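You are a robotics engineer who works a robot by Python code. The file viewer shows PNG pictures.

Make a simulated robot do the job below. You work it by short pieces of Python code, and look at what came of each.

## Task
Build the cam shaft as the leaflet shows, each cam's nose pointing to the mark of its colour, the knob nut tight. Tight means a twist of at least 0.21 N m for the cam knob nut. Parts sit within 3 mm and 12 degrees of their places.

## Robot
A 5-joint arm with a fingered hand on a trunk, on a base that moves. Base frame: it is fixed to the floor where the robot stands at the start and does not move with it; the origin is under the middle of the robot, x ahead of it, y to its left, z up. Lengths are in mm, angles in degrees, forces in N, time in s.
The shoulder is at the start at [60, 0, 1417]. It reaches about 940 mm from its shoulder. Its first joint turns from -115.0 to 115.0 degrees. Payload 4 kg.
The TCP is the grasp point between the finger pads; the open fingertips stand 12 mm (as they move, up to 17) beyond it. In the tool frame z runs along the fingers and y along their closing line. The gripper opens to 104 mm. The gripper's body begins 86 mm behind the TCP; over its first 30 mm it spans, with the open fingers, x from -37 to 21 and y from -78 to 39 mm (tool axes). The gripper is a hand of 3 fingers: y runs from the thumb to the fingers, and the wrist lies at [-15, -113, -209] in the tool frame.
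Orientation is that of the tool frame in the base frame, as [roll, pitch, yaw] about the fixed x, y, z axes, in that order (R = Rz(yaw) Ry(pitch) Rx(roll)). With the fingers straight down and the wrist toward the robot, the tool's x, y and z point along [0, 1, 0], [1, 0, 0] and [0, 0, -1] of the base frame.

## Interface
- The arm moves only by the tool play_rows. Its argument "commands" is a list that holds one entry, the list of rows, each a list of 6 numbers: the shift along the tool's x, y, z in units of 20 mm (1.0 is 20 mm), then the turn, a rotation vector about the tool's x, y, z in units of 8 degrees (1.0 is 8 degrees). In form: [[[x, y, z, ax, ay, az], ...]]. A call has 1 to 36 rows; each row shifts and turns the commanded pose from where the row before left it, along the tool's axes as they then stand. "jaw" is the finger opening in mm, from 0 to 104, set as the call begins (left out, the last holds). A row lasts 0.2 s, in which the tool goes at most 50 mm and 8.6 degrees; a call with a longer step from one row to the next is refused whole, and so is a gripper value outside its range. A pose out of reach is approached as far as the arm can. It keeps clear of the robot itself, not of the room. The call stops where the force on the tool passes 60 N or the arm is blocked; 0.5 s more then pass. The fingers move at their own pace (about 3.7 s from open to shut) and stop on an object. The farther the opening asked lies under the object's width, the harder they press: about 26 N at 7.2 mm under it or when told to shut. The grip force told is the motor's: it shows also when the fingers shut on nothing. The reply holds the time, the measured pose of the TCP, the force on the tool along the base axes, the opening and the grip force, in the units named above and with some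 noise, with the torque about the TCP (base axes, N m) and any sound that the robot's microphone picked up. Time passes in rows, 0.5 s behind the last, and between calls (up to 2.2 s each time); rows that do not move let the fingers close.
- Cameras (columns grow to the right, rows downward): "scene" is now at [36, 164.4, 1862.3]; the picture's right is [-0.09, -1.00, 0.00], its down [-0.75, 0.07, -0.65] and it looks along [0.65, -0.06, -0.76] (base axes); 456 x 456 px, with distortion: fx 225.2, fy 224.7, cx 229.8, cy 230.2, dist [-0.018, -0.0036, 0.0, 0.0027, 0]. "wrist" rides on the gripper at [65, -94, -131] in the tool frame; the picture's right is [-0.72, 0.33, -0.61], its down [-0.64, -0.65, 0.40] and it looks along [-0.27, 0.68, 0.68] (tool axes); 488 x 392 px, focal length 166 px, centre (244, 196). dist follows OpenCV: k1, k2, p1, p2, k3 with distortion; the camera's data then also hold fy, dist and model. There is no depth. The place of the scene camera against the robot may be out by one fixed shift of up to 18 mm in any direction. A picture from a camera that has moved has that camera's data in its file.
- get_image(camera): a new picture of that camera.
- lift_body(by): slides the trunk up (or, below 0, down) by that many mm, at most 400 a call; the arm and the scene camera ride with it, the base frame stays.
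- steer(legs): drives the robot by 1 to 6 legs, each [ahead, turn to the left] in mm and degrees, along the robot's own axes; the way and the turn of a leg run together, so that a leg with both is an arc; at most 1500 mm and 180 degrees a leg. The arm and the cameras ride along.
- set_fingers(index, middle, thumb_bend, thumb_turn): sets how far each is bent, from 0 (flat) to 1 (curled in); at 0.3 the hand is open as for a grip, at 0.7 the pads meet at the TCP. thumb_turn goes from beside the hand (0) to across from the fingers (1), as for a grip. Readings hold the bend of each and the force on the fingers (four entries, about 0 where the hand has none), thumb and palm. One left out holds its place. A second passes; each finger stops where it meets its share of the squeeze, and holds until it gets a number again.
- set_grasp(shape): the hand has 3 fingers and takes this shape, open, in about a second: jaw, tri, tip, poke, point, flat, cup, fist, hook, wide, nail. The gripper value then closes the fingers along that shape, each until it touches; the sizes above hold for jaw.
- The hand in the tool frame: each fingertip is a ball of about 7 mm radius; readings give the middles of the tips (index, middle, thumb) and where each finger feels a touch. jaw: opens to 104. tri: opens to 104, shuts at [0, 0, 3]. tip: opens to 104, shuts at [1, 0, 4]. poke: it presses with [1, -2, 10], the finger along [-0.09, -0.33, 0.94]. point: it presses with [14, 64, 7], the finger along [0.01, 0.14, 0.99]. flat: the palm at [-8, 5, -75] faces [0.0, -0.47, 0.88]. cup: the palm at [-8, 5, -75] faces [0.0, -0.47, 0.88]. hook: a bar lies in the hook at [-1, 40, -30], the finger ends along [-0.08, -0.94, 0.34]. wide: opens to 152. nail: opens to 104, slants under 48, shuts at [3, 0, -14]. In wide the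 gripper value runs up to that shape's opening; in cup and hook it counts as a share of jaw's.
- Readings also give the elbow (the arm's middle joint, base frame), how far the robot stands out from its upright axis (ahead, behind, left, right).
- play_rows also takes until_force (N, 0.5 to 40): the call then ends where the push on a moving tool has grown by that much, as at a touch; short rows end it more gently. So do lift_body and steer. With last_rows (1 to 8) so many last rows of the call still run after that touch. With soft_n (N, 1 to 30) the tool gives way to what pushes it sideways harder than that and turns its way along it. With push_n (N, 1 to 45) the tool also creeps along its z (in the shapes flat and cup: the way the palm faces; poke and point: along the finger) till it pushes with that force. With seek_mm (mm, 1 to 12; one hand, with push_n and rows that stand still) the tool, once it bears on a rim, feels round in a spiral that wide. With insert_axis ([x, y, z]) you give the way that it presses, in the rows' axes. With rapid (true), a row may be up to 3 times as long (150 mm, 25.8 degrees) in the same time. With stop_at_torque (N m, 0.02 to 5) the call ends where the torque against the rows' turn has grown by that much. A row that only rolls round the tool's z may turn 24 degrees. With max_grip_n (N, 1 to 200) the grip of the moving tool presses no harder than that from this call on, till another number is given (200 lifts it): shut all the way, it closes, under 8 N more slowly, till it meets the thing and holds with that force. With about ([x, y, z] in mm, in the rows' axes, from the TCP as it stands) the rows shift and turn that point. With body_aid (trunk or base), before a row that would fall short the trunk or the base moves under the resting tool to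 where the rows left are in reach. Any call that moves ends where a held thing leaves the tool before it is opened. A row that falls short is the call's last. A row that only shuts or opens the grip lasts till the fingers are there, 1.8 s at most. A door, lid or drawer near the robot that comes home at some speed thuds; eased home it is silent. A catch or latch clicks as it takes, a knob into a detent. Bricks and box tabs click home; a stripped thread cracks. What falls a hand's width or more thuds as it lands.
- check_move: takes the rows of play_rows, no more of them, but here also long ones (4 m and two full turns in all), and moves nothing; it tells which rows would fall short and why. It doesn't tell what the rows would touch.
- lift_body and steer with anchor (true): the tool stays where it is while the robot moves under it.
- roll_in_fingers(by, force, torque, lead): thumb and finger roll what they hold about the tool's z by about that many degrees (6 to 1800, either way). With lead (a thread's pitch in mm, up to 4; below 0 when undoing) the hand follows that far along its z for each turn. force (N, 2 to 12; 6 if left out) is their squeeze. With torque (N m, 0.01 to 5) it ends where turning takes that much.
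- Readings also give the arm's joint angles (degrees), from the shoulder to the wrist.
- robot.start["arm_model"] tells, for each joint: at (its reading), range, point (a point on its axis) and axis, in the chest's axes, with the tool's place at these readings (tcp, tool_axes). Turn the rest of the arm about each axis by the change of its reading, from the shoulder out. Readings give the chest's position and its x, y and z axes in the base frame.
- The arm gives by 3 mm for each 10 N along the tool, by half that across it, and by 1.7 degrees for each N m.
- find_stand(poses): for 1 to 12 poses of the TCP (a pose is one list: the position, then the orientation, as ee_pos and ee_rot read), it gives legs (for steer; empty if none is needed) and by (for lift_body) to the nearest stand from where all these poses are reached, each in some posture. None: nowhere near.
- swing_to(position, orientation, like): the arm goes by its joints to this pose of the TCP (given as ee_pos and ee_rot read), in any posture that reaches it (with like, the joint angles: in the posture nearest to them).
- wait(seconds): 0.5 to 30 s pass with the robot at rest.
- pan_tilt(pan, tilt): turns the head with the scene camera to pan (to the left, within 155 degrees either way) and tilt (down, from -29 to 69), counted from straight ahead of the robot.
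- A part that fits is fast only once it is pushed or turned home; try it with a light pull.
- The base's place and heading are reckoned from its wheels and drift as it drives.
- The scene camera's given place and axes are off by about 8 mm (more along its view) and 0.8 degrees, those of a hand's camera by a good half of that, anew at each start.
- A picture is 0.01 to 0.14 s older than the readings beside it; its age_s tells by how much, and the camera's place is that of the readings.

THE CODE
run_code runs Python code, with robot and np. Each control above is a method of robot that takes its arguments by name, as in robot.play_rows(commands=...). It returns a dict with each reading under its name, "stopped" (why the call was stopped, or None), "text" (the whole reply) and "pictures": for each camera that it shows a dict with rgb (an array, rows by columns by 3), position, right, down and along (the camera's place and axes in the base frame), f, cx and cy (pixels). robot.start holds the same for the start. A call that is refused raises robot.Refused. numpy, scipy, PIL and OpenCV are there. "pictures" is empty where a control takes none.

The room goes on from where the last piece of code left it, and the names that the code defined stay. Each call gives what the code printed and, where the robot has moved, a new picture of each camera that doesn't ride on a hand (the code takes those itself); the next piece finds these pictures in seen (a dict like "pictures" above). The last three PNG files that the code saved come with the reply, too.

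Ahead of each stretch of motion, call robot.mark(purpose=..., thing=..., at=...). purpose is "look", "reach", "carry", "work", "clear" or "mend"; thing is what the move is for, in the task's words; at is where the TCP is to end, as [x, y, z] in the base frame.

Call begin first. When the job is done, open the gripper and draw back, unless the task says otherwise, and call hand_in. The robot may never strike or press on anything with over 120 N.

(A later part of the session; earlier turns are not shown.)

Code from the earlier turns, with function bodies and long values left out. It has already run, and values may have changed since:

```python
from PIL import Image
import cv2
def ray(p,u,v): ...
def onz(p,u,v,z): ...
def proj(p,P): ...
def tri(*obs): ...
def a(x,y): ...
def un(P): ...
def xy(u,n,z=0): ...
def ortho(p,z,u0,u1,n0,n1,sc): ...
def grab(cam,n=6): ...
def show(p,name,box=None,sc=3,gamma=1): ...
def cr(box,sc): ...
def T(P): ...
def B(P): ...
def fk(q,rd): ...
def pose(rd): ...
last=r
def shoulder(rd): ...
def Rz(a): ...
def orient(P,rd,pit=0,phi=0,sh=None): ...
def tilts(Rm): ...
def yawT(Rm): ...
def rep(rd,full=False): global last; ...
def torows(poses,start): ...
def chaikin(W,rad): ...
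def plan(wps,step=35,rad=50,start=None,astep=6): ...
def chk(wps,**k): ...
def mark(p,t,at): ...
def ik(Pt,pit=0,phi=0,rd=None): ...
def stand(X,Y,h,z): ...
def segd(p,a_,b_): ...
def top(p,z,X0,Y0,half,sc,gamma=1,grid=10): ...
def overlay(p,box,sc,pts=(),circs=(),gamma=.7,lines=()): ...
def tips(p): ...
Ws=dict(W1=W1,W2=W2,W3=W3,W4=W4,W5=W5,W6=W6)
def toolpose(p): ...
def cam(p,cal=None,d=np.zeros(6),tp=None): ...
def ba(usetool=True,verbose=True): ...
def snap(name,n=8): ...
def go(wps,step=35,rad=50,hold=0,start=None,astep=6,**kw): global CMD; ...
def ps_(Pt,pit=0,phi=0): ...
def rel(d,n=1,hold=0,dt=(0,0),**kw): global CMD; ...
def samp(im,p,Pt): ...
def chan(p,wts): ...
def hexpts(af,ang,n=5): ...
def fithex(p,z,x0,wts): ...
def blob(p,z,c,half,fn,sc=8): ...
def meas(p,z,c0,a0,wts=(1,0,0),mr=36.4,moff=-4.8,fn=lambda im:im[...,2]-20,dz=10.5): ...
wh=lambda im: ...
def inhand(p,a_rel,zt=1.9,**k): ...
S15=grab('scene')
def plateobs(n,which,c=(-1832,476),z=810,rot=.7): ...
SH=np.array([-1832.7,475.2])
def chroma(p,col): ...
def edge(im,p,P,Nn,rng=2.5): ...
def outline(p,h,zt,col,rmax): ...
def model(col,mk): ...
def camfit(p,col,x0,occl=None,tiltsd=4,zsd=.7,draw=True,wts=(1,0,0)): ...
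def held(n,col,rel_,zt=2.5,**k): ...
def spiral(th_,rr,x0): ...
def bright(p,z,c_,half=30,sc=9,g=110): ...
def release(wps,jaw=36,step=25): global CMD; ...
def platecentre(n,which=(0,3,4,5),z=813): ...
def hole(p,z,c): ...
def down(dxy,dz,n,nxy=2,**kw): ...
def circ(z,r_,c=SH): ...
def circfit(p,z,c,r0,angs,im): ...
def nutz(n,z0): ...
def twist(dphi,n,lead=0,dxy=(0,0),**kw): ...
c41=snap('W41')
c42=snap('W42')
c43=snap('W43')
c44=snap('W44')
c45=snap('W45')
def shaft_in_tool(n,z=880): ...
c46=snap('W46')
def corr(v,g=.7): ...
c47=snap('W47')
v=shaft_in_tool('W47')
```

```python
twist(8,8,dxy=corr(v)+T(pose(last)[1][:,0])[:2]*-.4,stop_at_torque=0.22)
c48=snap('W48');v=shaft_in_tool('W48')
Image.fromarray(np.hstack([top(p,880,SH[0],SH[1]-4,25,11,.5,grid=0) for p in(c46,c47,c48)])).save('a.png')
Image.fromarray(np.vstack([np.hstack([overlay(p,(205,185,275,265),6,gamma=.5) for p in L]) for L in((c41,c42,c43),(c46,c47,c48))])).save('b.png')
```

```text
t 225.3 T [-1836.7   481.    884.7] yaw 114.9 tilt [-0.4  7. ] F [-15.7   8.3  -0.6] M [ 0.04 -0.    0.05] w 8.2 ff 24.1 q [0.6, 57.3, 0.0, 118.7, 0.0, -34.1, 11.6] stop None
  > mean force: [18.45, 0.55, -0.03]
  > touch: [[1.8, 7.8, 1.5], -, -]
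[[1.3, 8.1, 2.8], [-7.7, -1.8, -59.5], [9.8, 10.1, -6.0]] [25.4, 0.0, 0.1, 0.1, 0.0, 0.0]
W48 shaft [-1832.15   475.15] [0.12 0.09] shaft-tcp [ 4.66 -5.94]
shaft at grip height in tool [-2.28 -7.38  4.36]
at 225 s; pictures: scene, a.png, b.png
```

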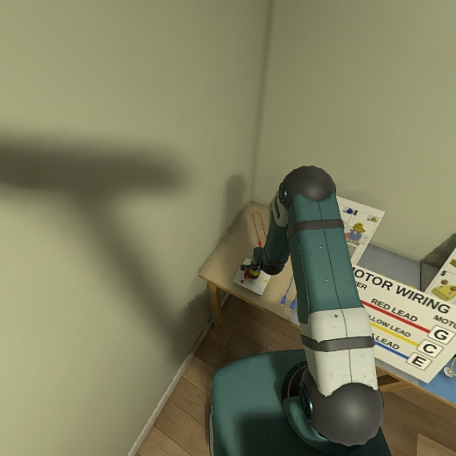

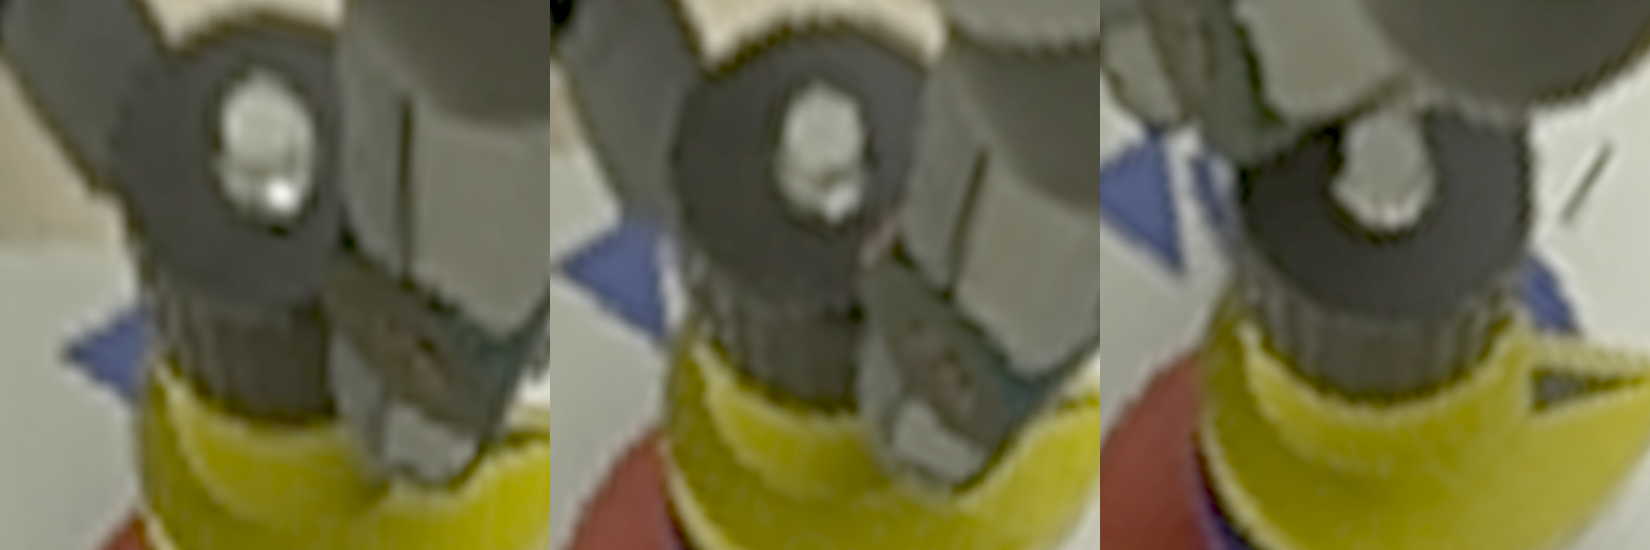

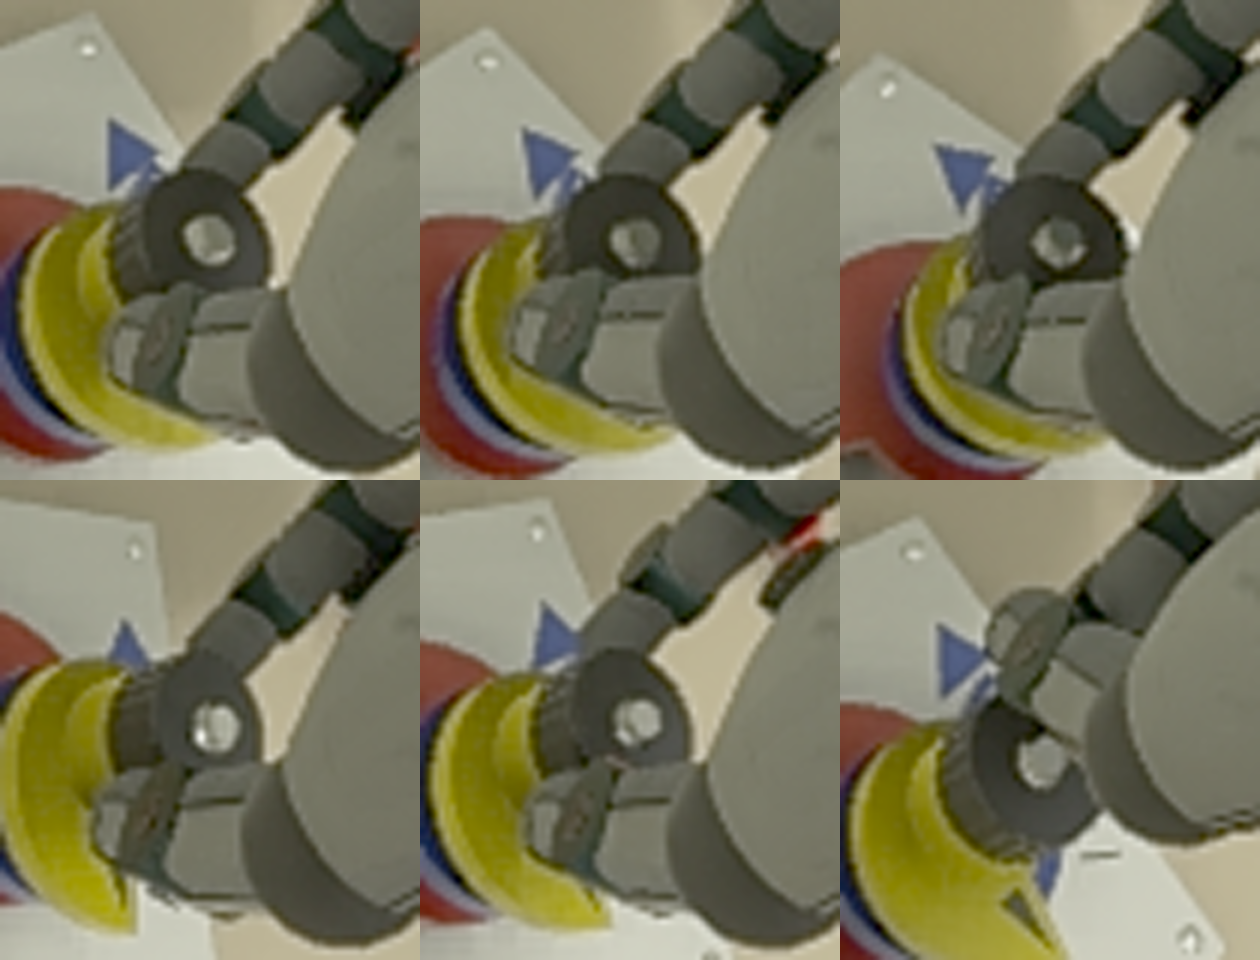

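```python
mark('mend','knob nut',[*SH,883.8])
CMD=None
P,Rm=pose(last);pit,ph=tilts(Rm);Rm=orient(P,last,pit,ph)
L=[(P+B(d),f) for d,f in(([-2,3,1],ph),([-3,5,6],ph),([-3,5,14],ph-3),([-2,3,22],ph-8),([-1,1,27],ph-13),([0,0,28],ph-17))]
rep(robot.play_rows(commands=[[[0.]*6]+torows([(q,orient(q,last,pit,f)) for q,f in L],(P,Rm))],jaw=12,max_grip_n=5))
assert last['ee_pos'][2]>905
rep(robot.set_grasp(shape='tri'));print(last['fingertips'])
c49=snap('W49',16);nutz('W49',886)
Image.fromarray(np.hstack([top(c49,880,SH[0],SH[1]-4,35,10,.5,grid=0),top(c49,862.5,SH[0],SH[1],70,5,.7,grid=0)])).save('a.png')
```

```text
Traceback (most recent call last):
  File "code62", line 6, in <module>
    rep(robot.play_rows(commands=[[[0.]*6]+torows([(q,orient(q,last,pit,f)) for q,f in L],(P,Rm))],jaw=12,max_grip_n=5))
        ~~~~~~~~~~~~~~~^^^^^^^^^^^^^^^^^^^^^^^^^^^^^^^^^^^^^^^^^^^^^^^^^^^^^^^^^^^^^^^^^^^^^^^^^^^^^^^^^^^^^^^^^^^^^^^^
Refused: row 5 steps farther than a row can; nothing moved
at 225 s; pictures: scene
```

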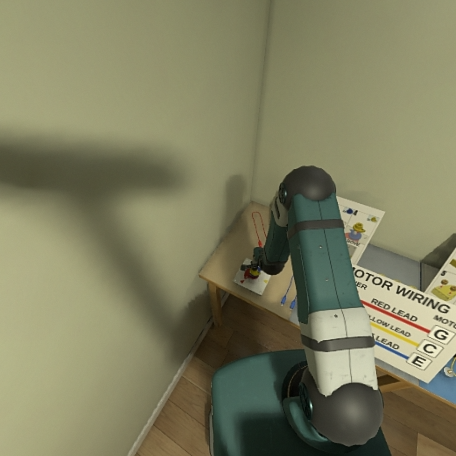

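```python
L=[(P+B(d),f) for d,f in(([-2,3,1],ph),([-4,6,6],ph),([-4,6,14],ph-2),([-3,5,21],ph-6),([-2,3,26],ph-10),([-1,1,28],ph-14),([0,0,28],ph-17))]
rep(robot.play_rows(commands=[torows([(q,orient(q,last,pit,f)) for q,f in L],(P,Rm))],max_grip_n=5))
assert last['ee_pos'][2]>905
rep(robot.set_grasp(shape='tri'));print(last['fingertips'])
c49=snap('W49',16);nutz('W49',886)
Image.fromarray(np.hstack([top(c49,880,SH[0],SH[1]-4,35,10,.5,grid=0),top(c49,862.5,SH[0],SH[1],70,5,.7,grid=0)])).save('a.png')
```

```text
t 226.4 T [-1835.3   480.8   902.8] yaw 122.3 tilt [-0.4  1.7] F [-0.3  1.2 -0.4] M [-0.03 -0.03 -0.02] w 3.8 ff 0.0 q [0.1, 53.7, 0.0, 119.8, 0.0, -30.9, 2.9] stop stopped in row 4: the held thing left the tool; the commanded pose is now the measured one
  > stopped in row 4: the held thing left the tool; the commanded pose is now the measured one
Traceback (most recent call last):
  File "code63", line 4, in <module>
    assert last['ee_pos'][2]>905
           ^^^^^^^^^^^^^^^^^^^^^
AssertionError
at 226 s; pictures: scene
```

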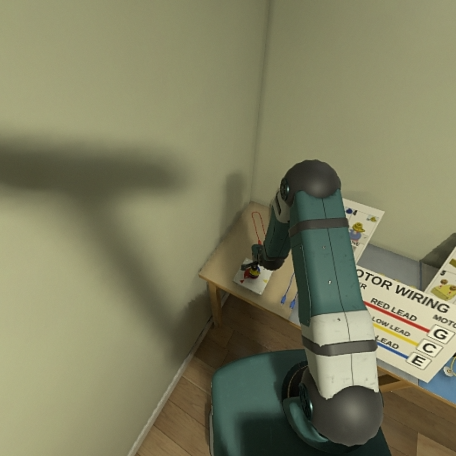

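```python
go([[SH[0],SH[1]+1,910,0,-8]],step=10,jaw=40);CMD=None
rep(robot.set_grasp(shape='tri'));print(last['fingertips'])
c49=snap('W49',16);nutz('W49',886)
Image.fromarray(np.hstack([top(c49,880,SH[0],SH[1]-4,35,10,.5,grid=0),top(c49,862.5,SH[0],SH[1],70,5,.7,grid=0)])).save('a.png')
```

```text
t 227.9 T [-1832.1   474.2   911.5] yaw 136.4 tilt [ 0.1 -7.9] F [-0.   0.1  0. ] M [ 0.01 -0.01 -0.03] w 38.7 ff 0.0 q [-1.2, 52.0, 0.0, 121.3, 0.0, -31.0, -13.1] stop None
t 228.8 T [-1831.9   474.3   911.7] yaw 136.3 tilt [ 0.1 -7.8] F [ 0.   1.4 -0.7] M [ 0.   -0.01  0.  ] w 101.7 ff 0.0 q [-1.2, 52.0, 0.0, 121.3, 0.0, -30.9, -13.0] stop None
[[8.0, 58.8, 3.4], [-8.2, 54.2, 3.2], [-0.7, -59.5, 2.7]]
W49 shaft [-1832.58   474.75] [0.3 0.2] shaft-tcp [-0.15 -0.45]
W49 nut top z 887.46 bottom z 874.28 [0.1  1.25] [0.08 0.23] tcp z 911.8
at 229 s; pictures: scene, a.png
```

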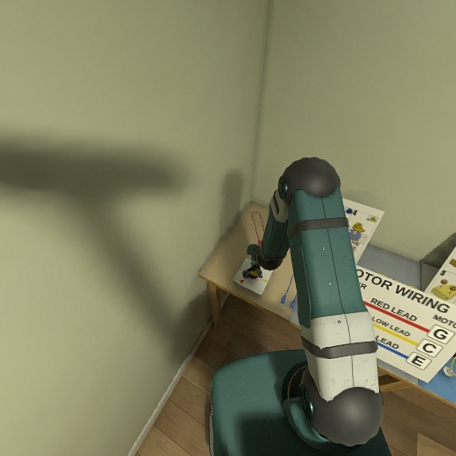

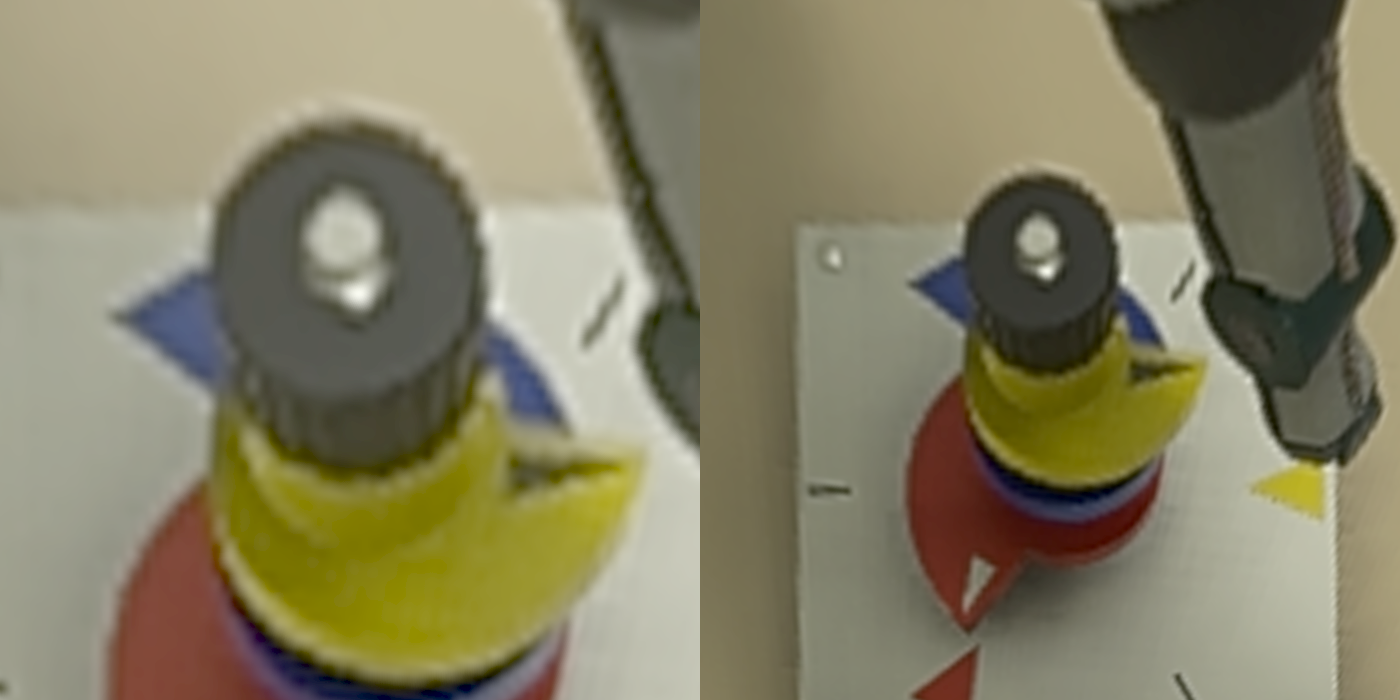

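```python
Rm=ps_([*SH,884],0,-8)[1];G=T(B([-1832.7,475.0,880.5])-Rm@[0,0,3.3])
go([[*G,0,-8]],step=5,start=c49['tp'],jaw=33,hold=3,max_grip_n=24);CMD=None
c50=snap('W50');v=shaft_in_tool('W50',880.5);print(last['fingertips'],last['finger forces'])
Image.fromarray(overlay(c50,(195,180,285,270),9,gamma=.5)).save('a.png')
```

```text
t 231.1 T [-1832.7   475.9   882.3] yaw 136.3 tilt [ 0.1 -7.8] F [0.6 0.3 0.3] M [-0.01  0.02  0.04] w 32.5 ff 0.0 q [-1.2, 56.9, 0.0, 118.6, 0.0, -33.2, -13.0] stop None
  > mean force: [-0.17, 0.05, -0.02]
W50 shaft [-1832.49   474.96] [0.11 0.15] shaft-tcp [ 0.51 -1.32]
shaft at grip height in tool [ 0.79 -1.28  1.31]
[[8.0, 23.2, 4.7], [-8.7, 24.0, 4.0], [0.5, -25.5, 2.8]] [0.1, 0.1, 0.0, 0.1, 0.1, 0.0]
at 231 s; pictures: scene, a.png
```

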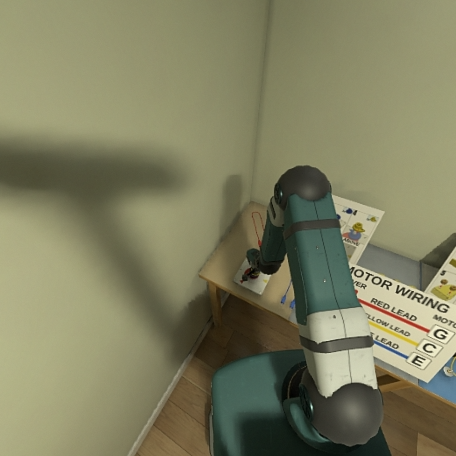

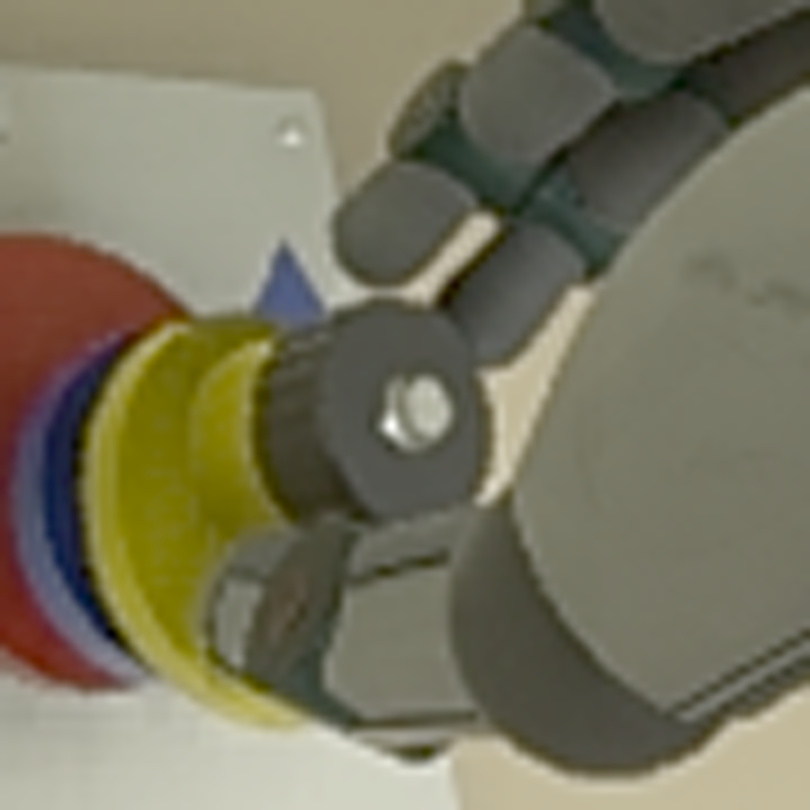

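```python
d=T(pose(last)[1]@np.array([.9,-.9,0]))
rel([d[0],d[1],2.2],hold=9,jaw=0,max_grip_n=24);print(last['fingertips'],last['finger forces'])
c51=snap('W51');v=shaft_in_tool('W51',880.5)
assert abs(v[0])<2
mark('work','knob nut',[*SH,884.2])
twist(6,7,dxy=corr(v,.5),stop_at_torque=0.3)
c52=snap('W52');v=shaft_in_tool('W52',880.5)
Image.fromarray(np.hstack([overlay(p,(195,180,285,270),8,gamma=.5) for p in(c51,c52)])).save('a.png')
```

```text
t 233.2 T [-1831.5   474.6   883.9] yaw 136.1 tilt [ 0.1 -7.7] F [ 1.9 -1.2 -0.2] M [-0.03  0.02 -0.07] w 19.5 ff 24.3 q [-1.2, 56.6, 0.0, 119.2, 0.0, -33.4, -12.9] stop None
  > mean force: [-1.11, -0.32, 0.15]
  > touch: [[7.3, 12.3, 4.0], [-6.7, 13.9, 3.1], [-0.4, -12.0, 3.8]]
[[10.2, 15.4, 3.9], [-8.2, 16.7, 2.8], [1.7, -17.1, 3.1]] [10.9, 10.3, 0.0, 0.0, 22.8, 0.0]
W51 shaft [-1832.65   475.11] [0.1  0.12] shaft-tcp [-0.98  0.13]
shaft at grip height in tool [1.05 0.8  3.29]
t 235.1 T [-1833.    472.7   885.3] yaw 128.1 tilt [-0.1 -2.2] F [ 2.7 -1.9 -0.1] M [ 0.03 -0.03  0.08] w 19.2 ff 23.9 q [-0.6, 56.6, 0.0, 119.0, 0.0, -32.8, -3.7] stop None
  > mean force: [-3.57, 0.01, 0.33]
  > touch: [[6.9, 11.4, 3.0], [-5.8, 12.9, 3.8], [-2.3, -13.4, 2.9]]
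[[9.0, 14.7, 2.9], [-8.2, 16.7, 2.8], [-1.7, -18.2, 3.6]] [9.5, 11.0, 0.1, 0.0, 22.4, 0.1]
W52 shaft [-1832.63   474.2 ] [0.13 0.1 ] shaft-tcp [0.13 0.76]
shaft at grip height in tool [-0.42  0.51  3.95]
at 235 s; pictures: scene, a.png
```

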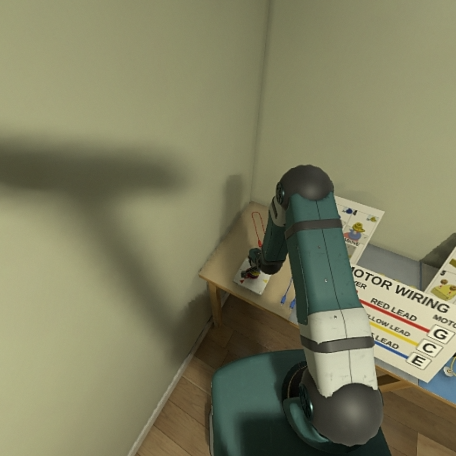

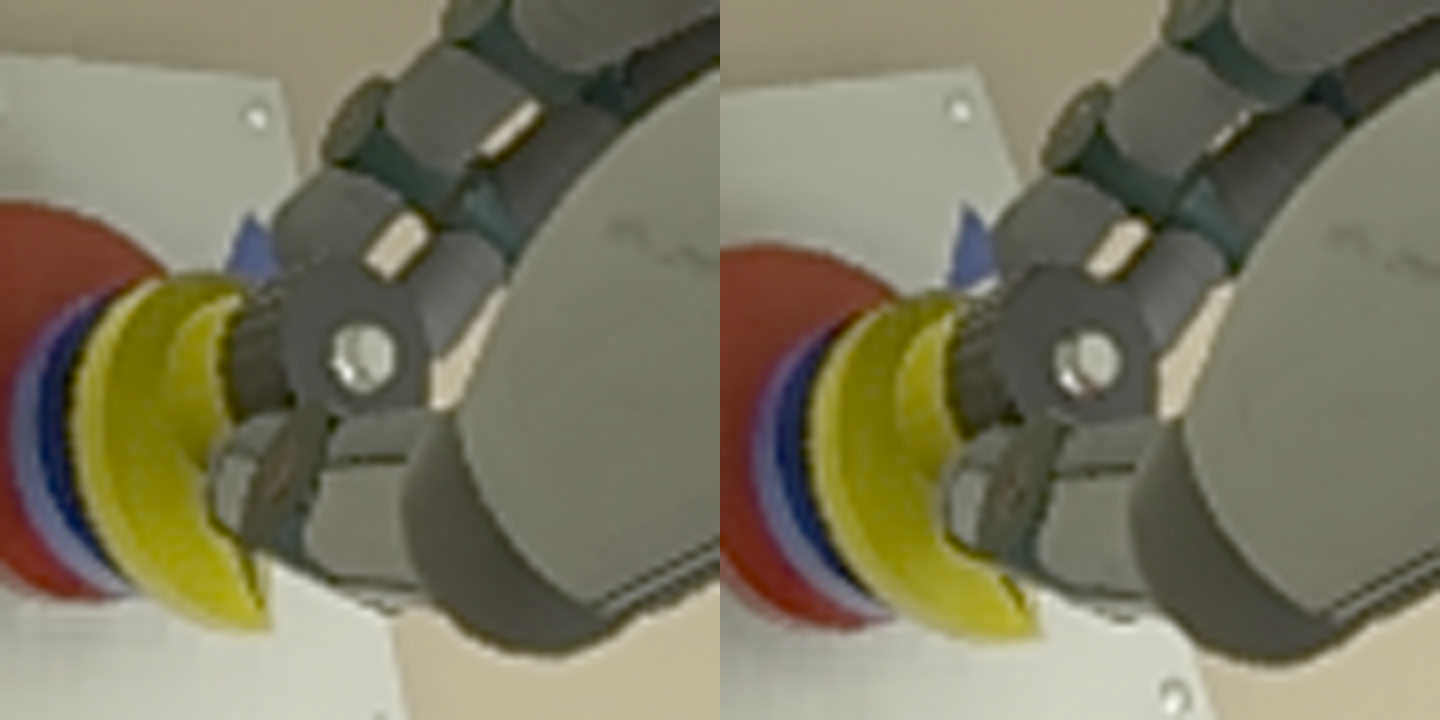

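```python
twist(7,7,dxy=(.3,0),stop_at_torque=0.22)
c53=snap('W53');v=shaft_in_tool('W53',880.5)
Image.fromarray(np.hstack([overlay(p,(195,180,285,270),8,gamma=.5) for p in(c52,c53)])).save('a.png')
```

```text
t 238.4 T [-1833.5   472.5   885.4] yaw 118.1 tilt [0.1 4.7] F [ 2.4 -1.7  0. ] M [ 0.01 -0.06  0.29] w 19.2 ff 23.9 q [0.1, 56.8, 0.0, 119.2, 0.0, -33.1, 7.8] stop None
  > mean force: [-3.34, -0.28, -0.22]
  > touch: [[5.8, 11.9, 3.1], [-6.8, 13.1, 2.7], [0.6, -13.3, 2.9]]
[[9.0, 14.7, 2.9], [-8.2, 16.7, 2.8], [-1.4, -17.9, 3.2]] [11.5, 11.4, 0.0, 0.0, 23.3, 0.0]
W53 shaft [-1833.1    474.48] [0.15 0.08] shaft-tcp [0.45 1.36]
shaft at grip height in tool [-1.39  1.    4.27]
at 238 s; pictures: scene, a.png
```

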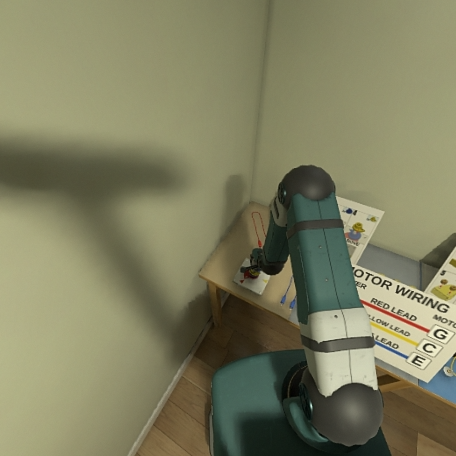

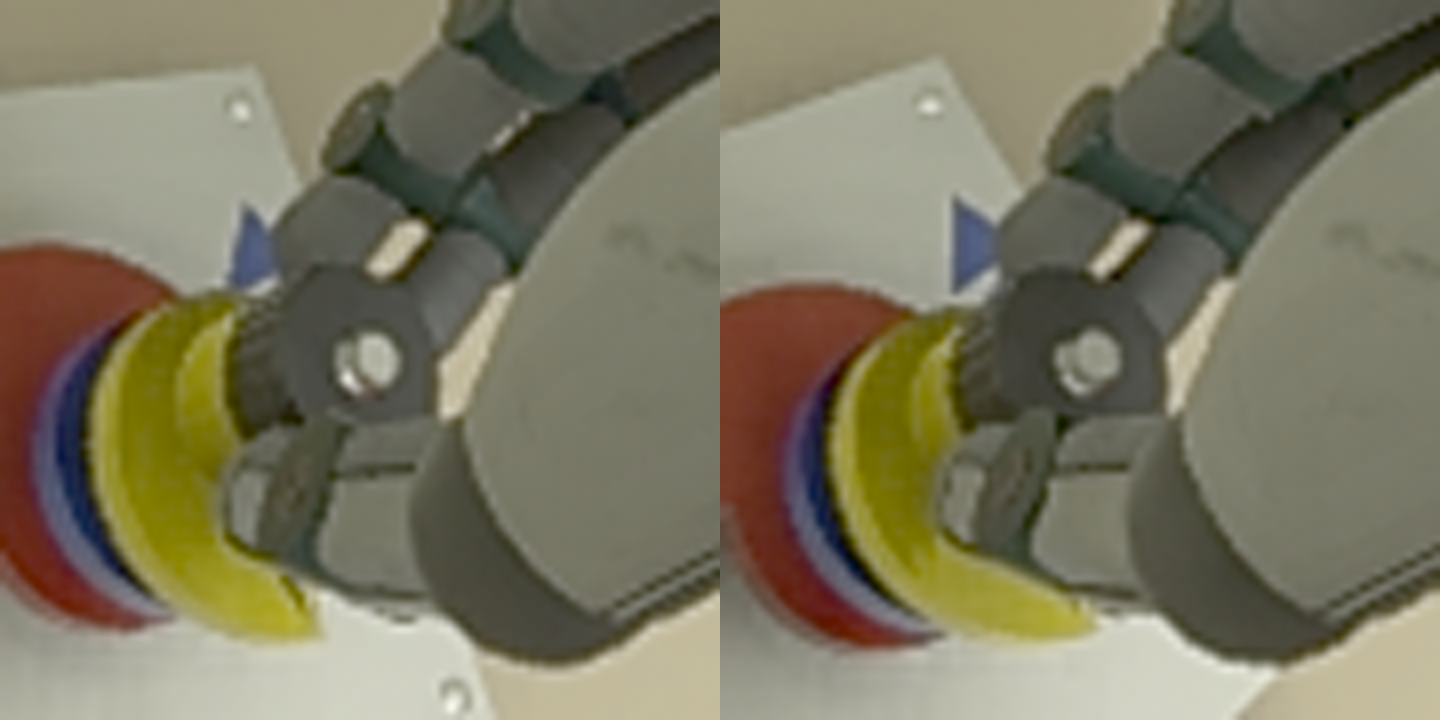

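```python
END=[-1775,455,1020]
mark('clear','knob nut',END)
P,Rm=pose(last);st=(P,orient(P,last,*tilts(Rm)));t=T(P)
rows=[[0.]*6]*4+plan([[t[0],t[1],950,0,2],END],25,30,st)
tx=robot.check_move(commands=[rows])['text'];assert 'would fall short' not in tx,tx
rep(robot.play_rows(commands=[rows],jaw=100))
c54=snap('W54',20);platecentre('W54');S54=grab('scene',20)
def ann(p,z,ang,r_):
    im=top(p,z,*SH,70,4,.7,grid=0)
    for da in(-12,0,12):
        a_=np.radians(ang+da);cv2.line(im,(int(280+4*(r_+2)*np.cos(a_)),int(280-4*(r_+2)*np.sin(a_))),(int(280+4*(r_+9)*np.cos(a_)),int(280-4*(r_+9)*np.sin(a_))),(0,255,255),1)
    return im
Image.fromarray(np.hstack([ann(c54,826,240.5,47),ann(c54,844,120.5,39),ann(c54,862.5,.5,33)])).save('a.png')
show(c54,'b.png',None,3,.8)
Image.fromarray(np.hstack([top(p,802,-1800,640,300,1.3,.8,grid=0) for p in(S15,S54)])).save('c.png')
```

```text
t 242.2 T [-1773.9   457.3  1019.1] yaw 119.7 tilt [0.  0.3] F [ 0.1  0.1 -0.3] M [0.04 0.01 0.02] w 99.1 ff 0.1 q [4.7, 29.9, 0.0, 136.6, 0.0, -23.6, 0.5] stop None
W54 shaft [-1831.7    474.57] [0.29 0.13] shaft-tcp [-57.72  17.82]
at 242 s; pictures: scene, a.png, b.png, c.png
```

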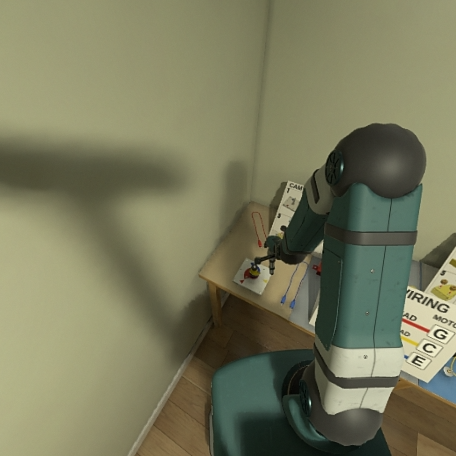

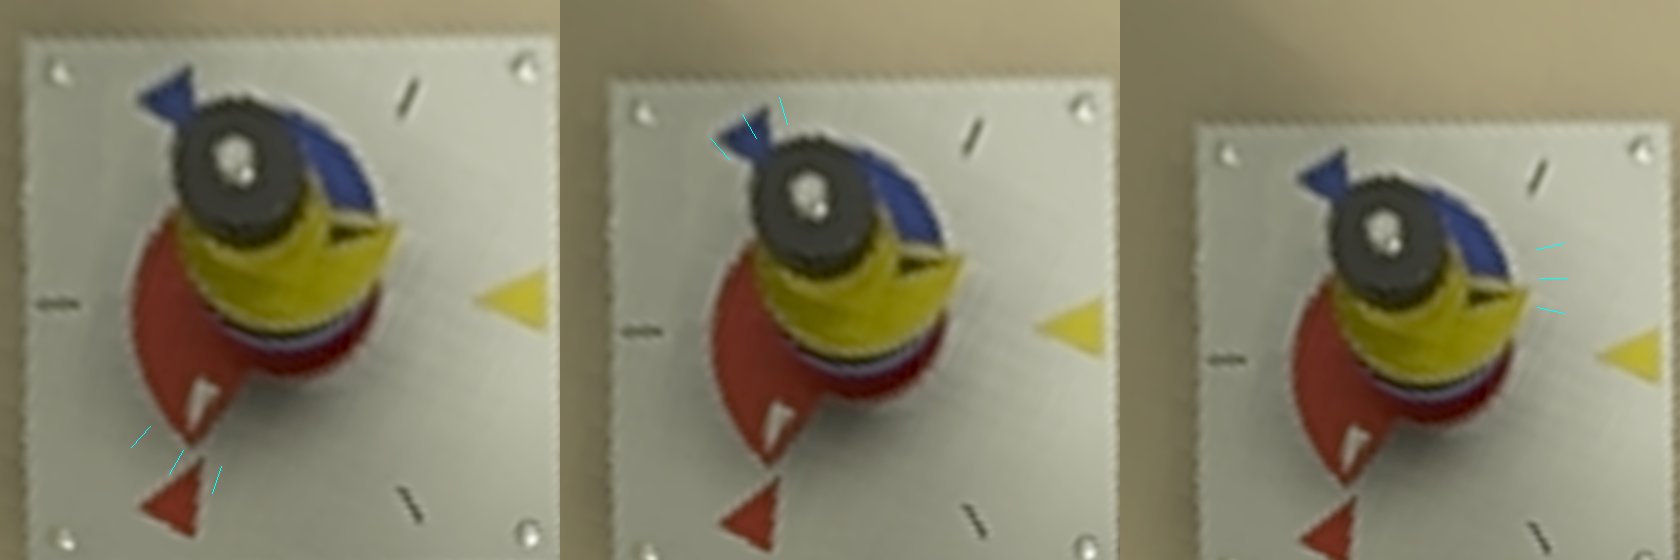

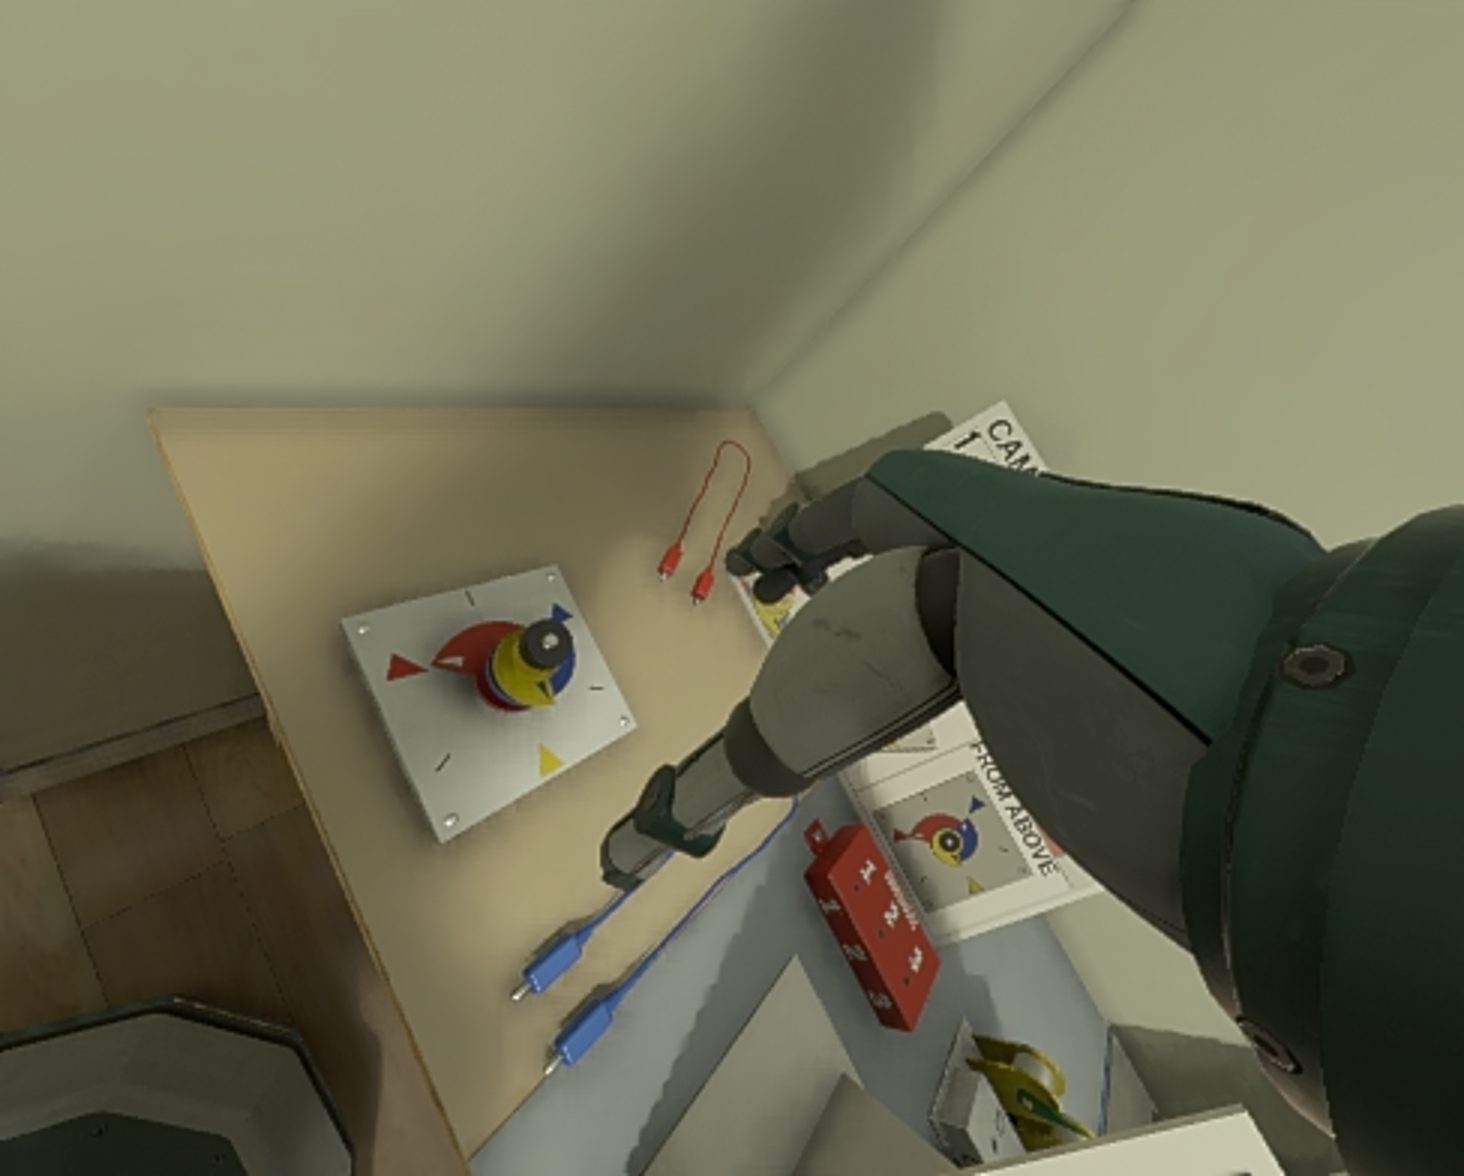

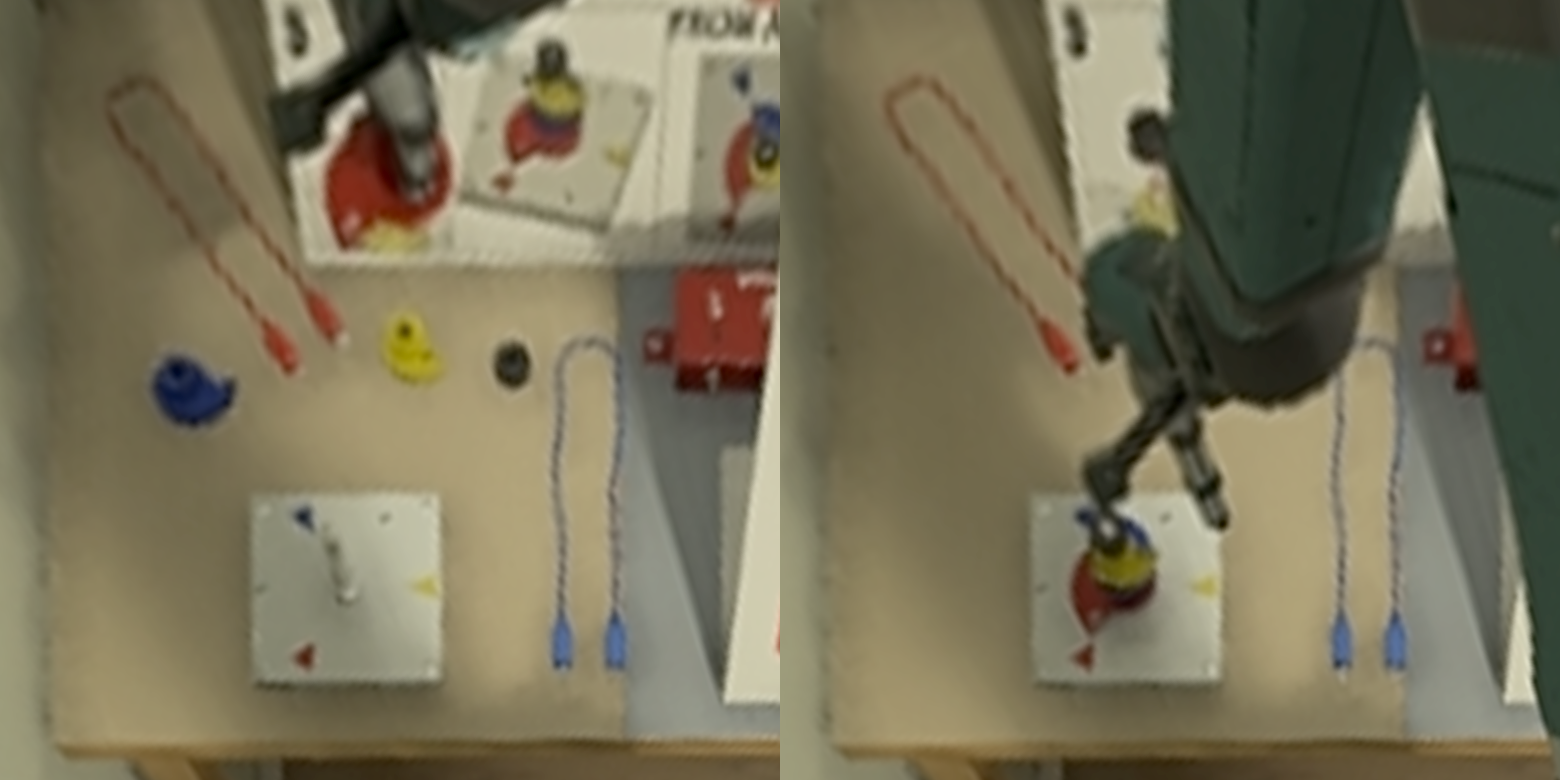

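Request:
hand_in()

```text
Handed in.
```

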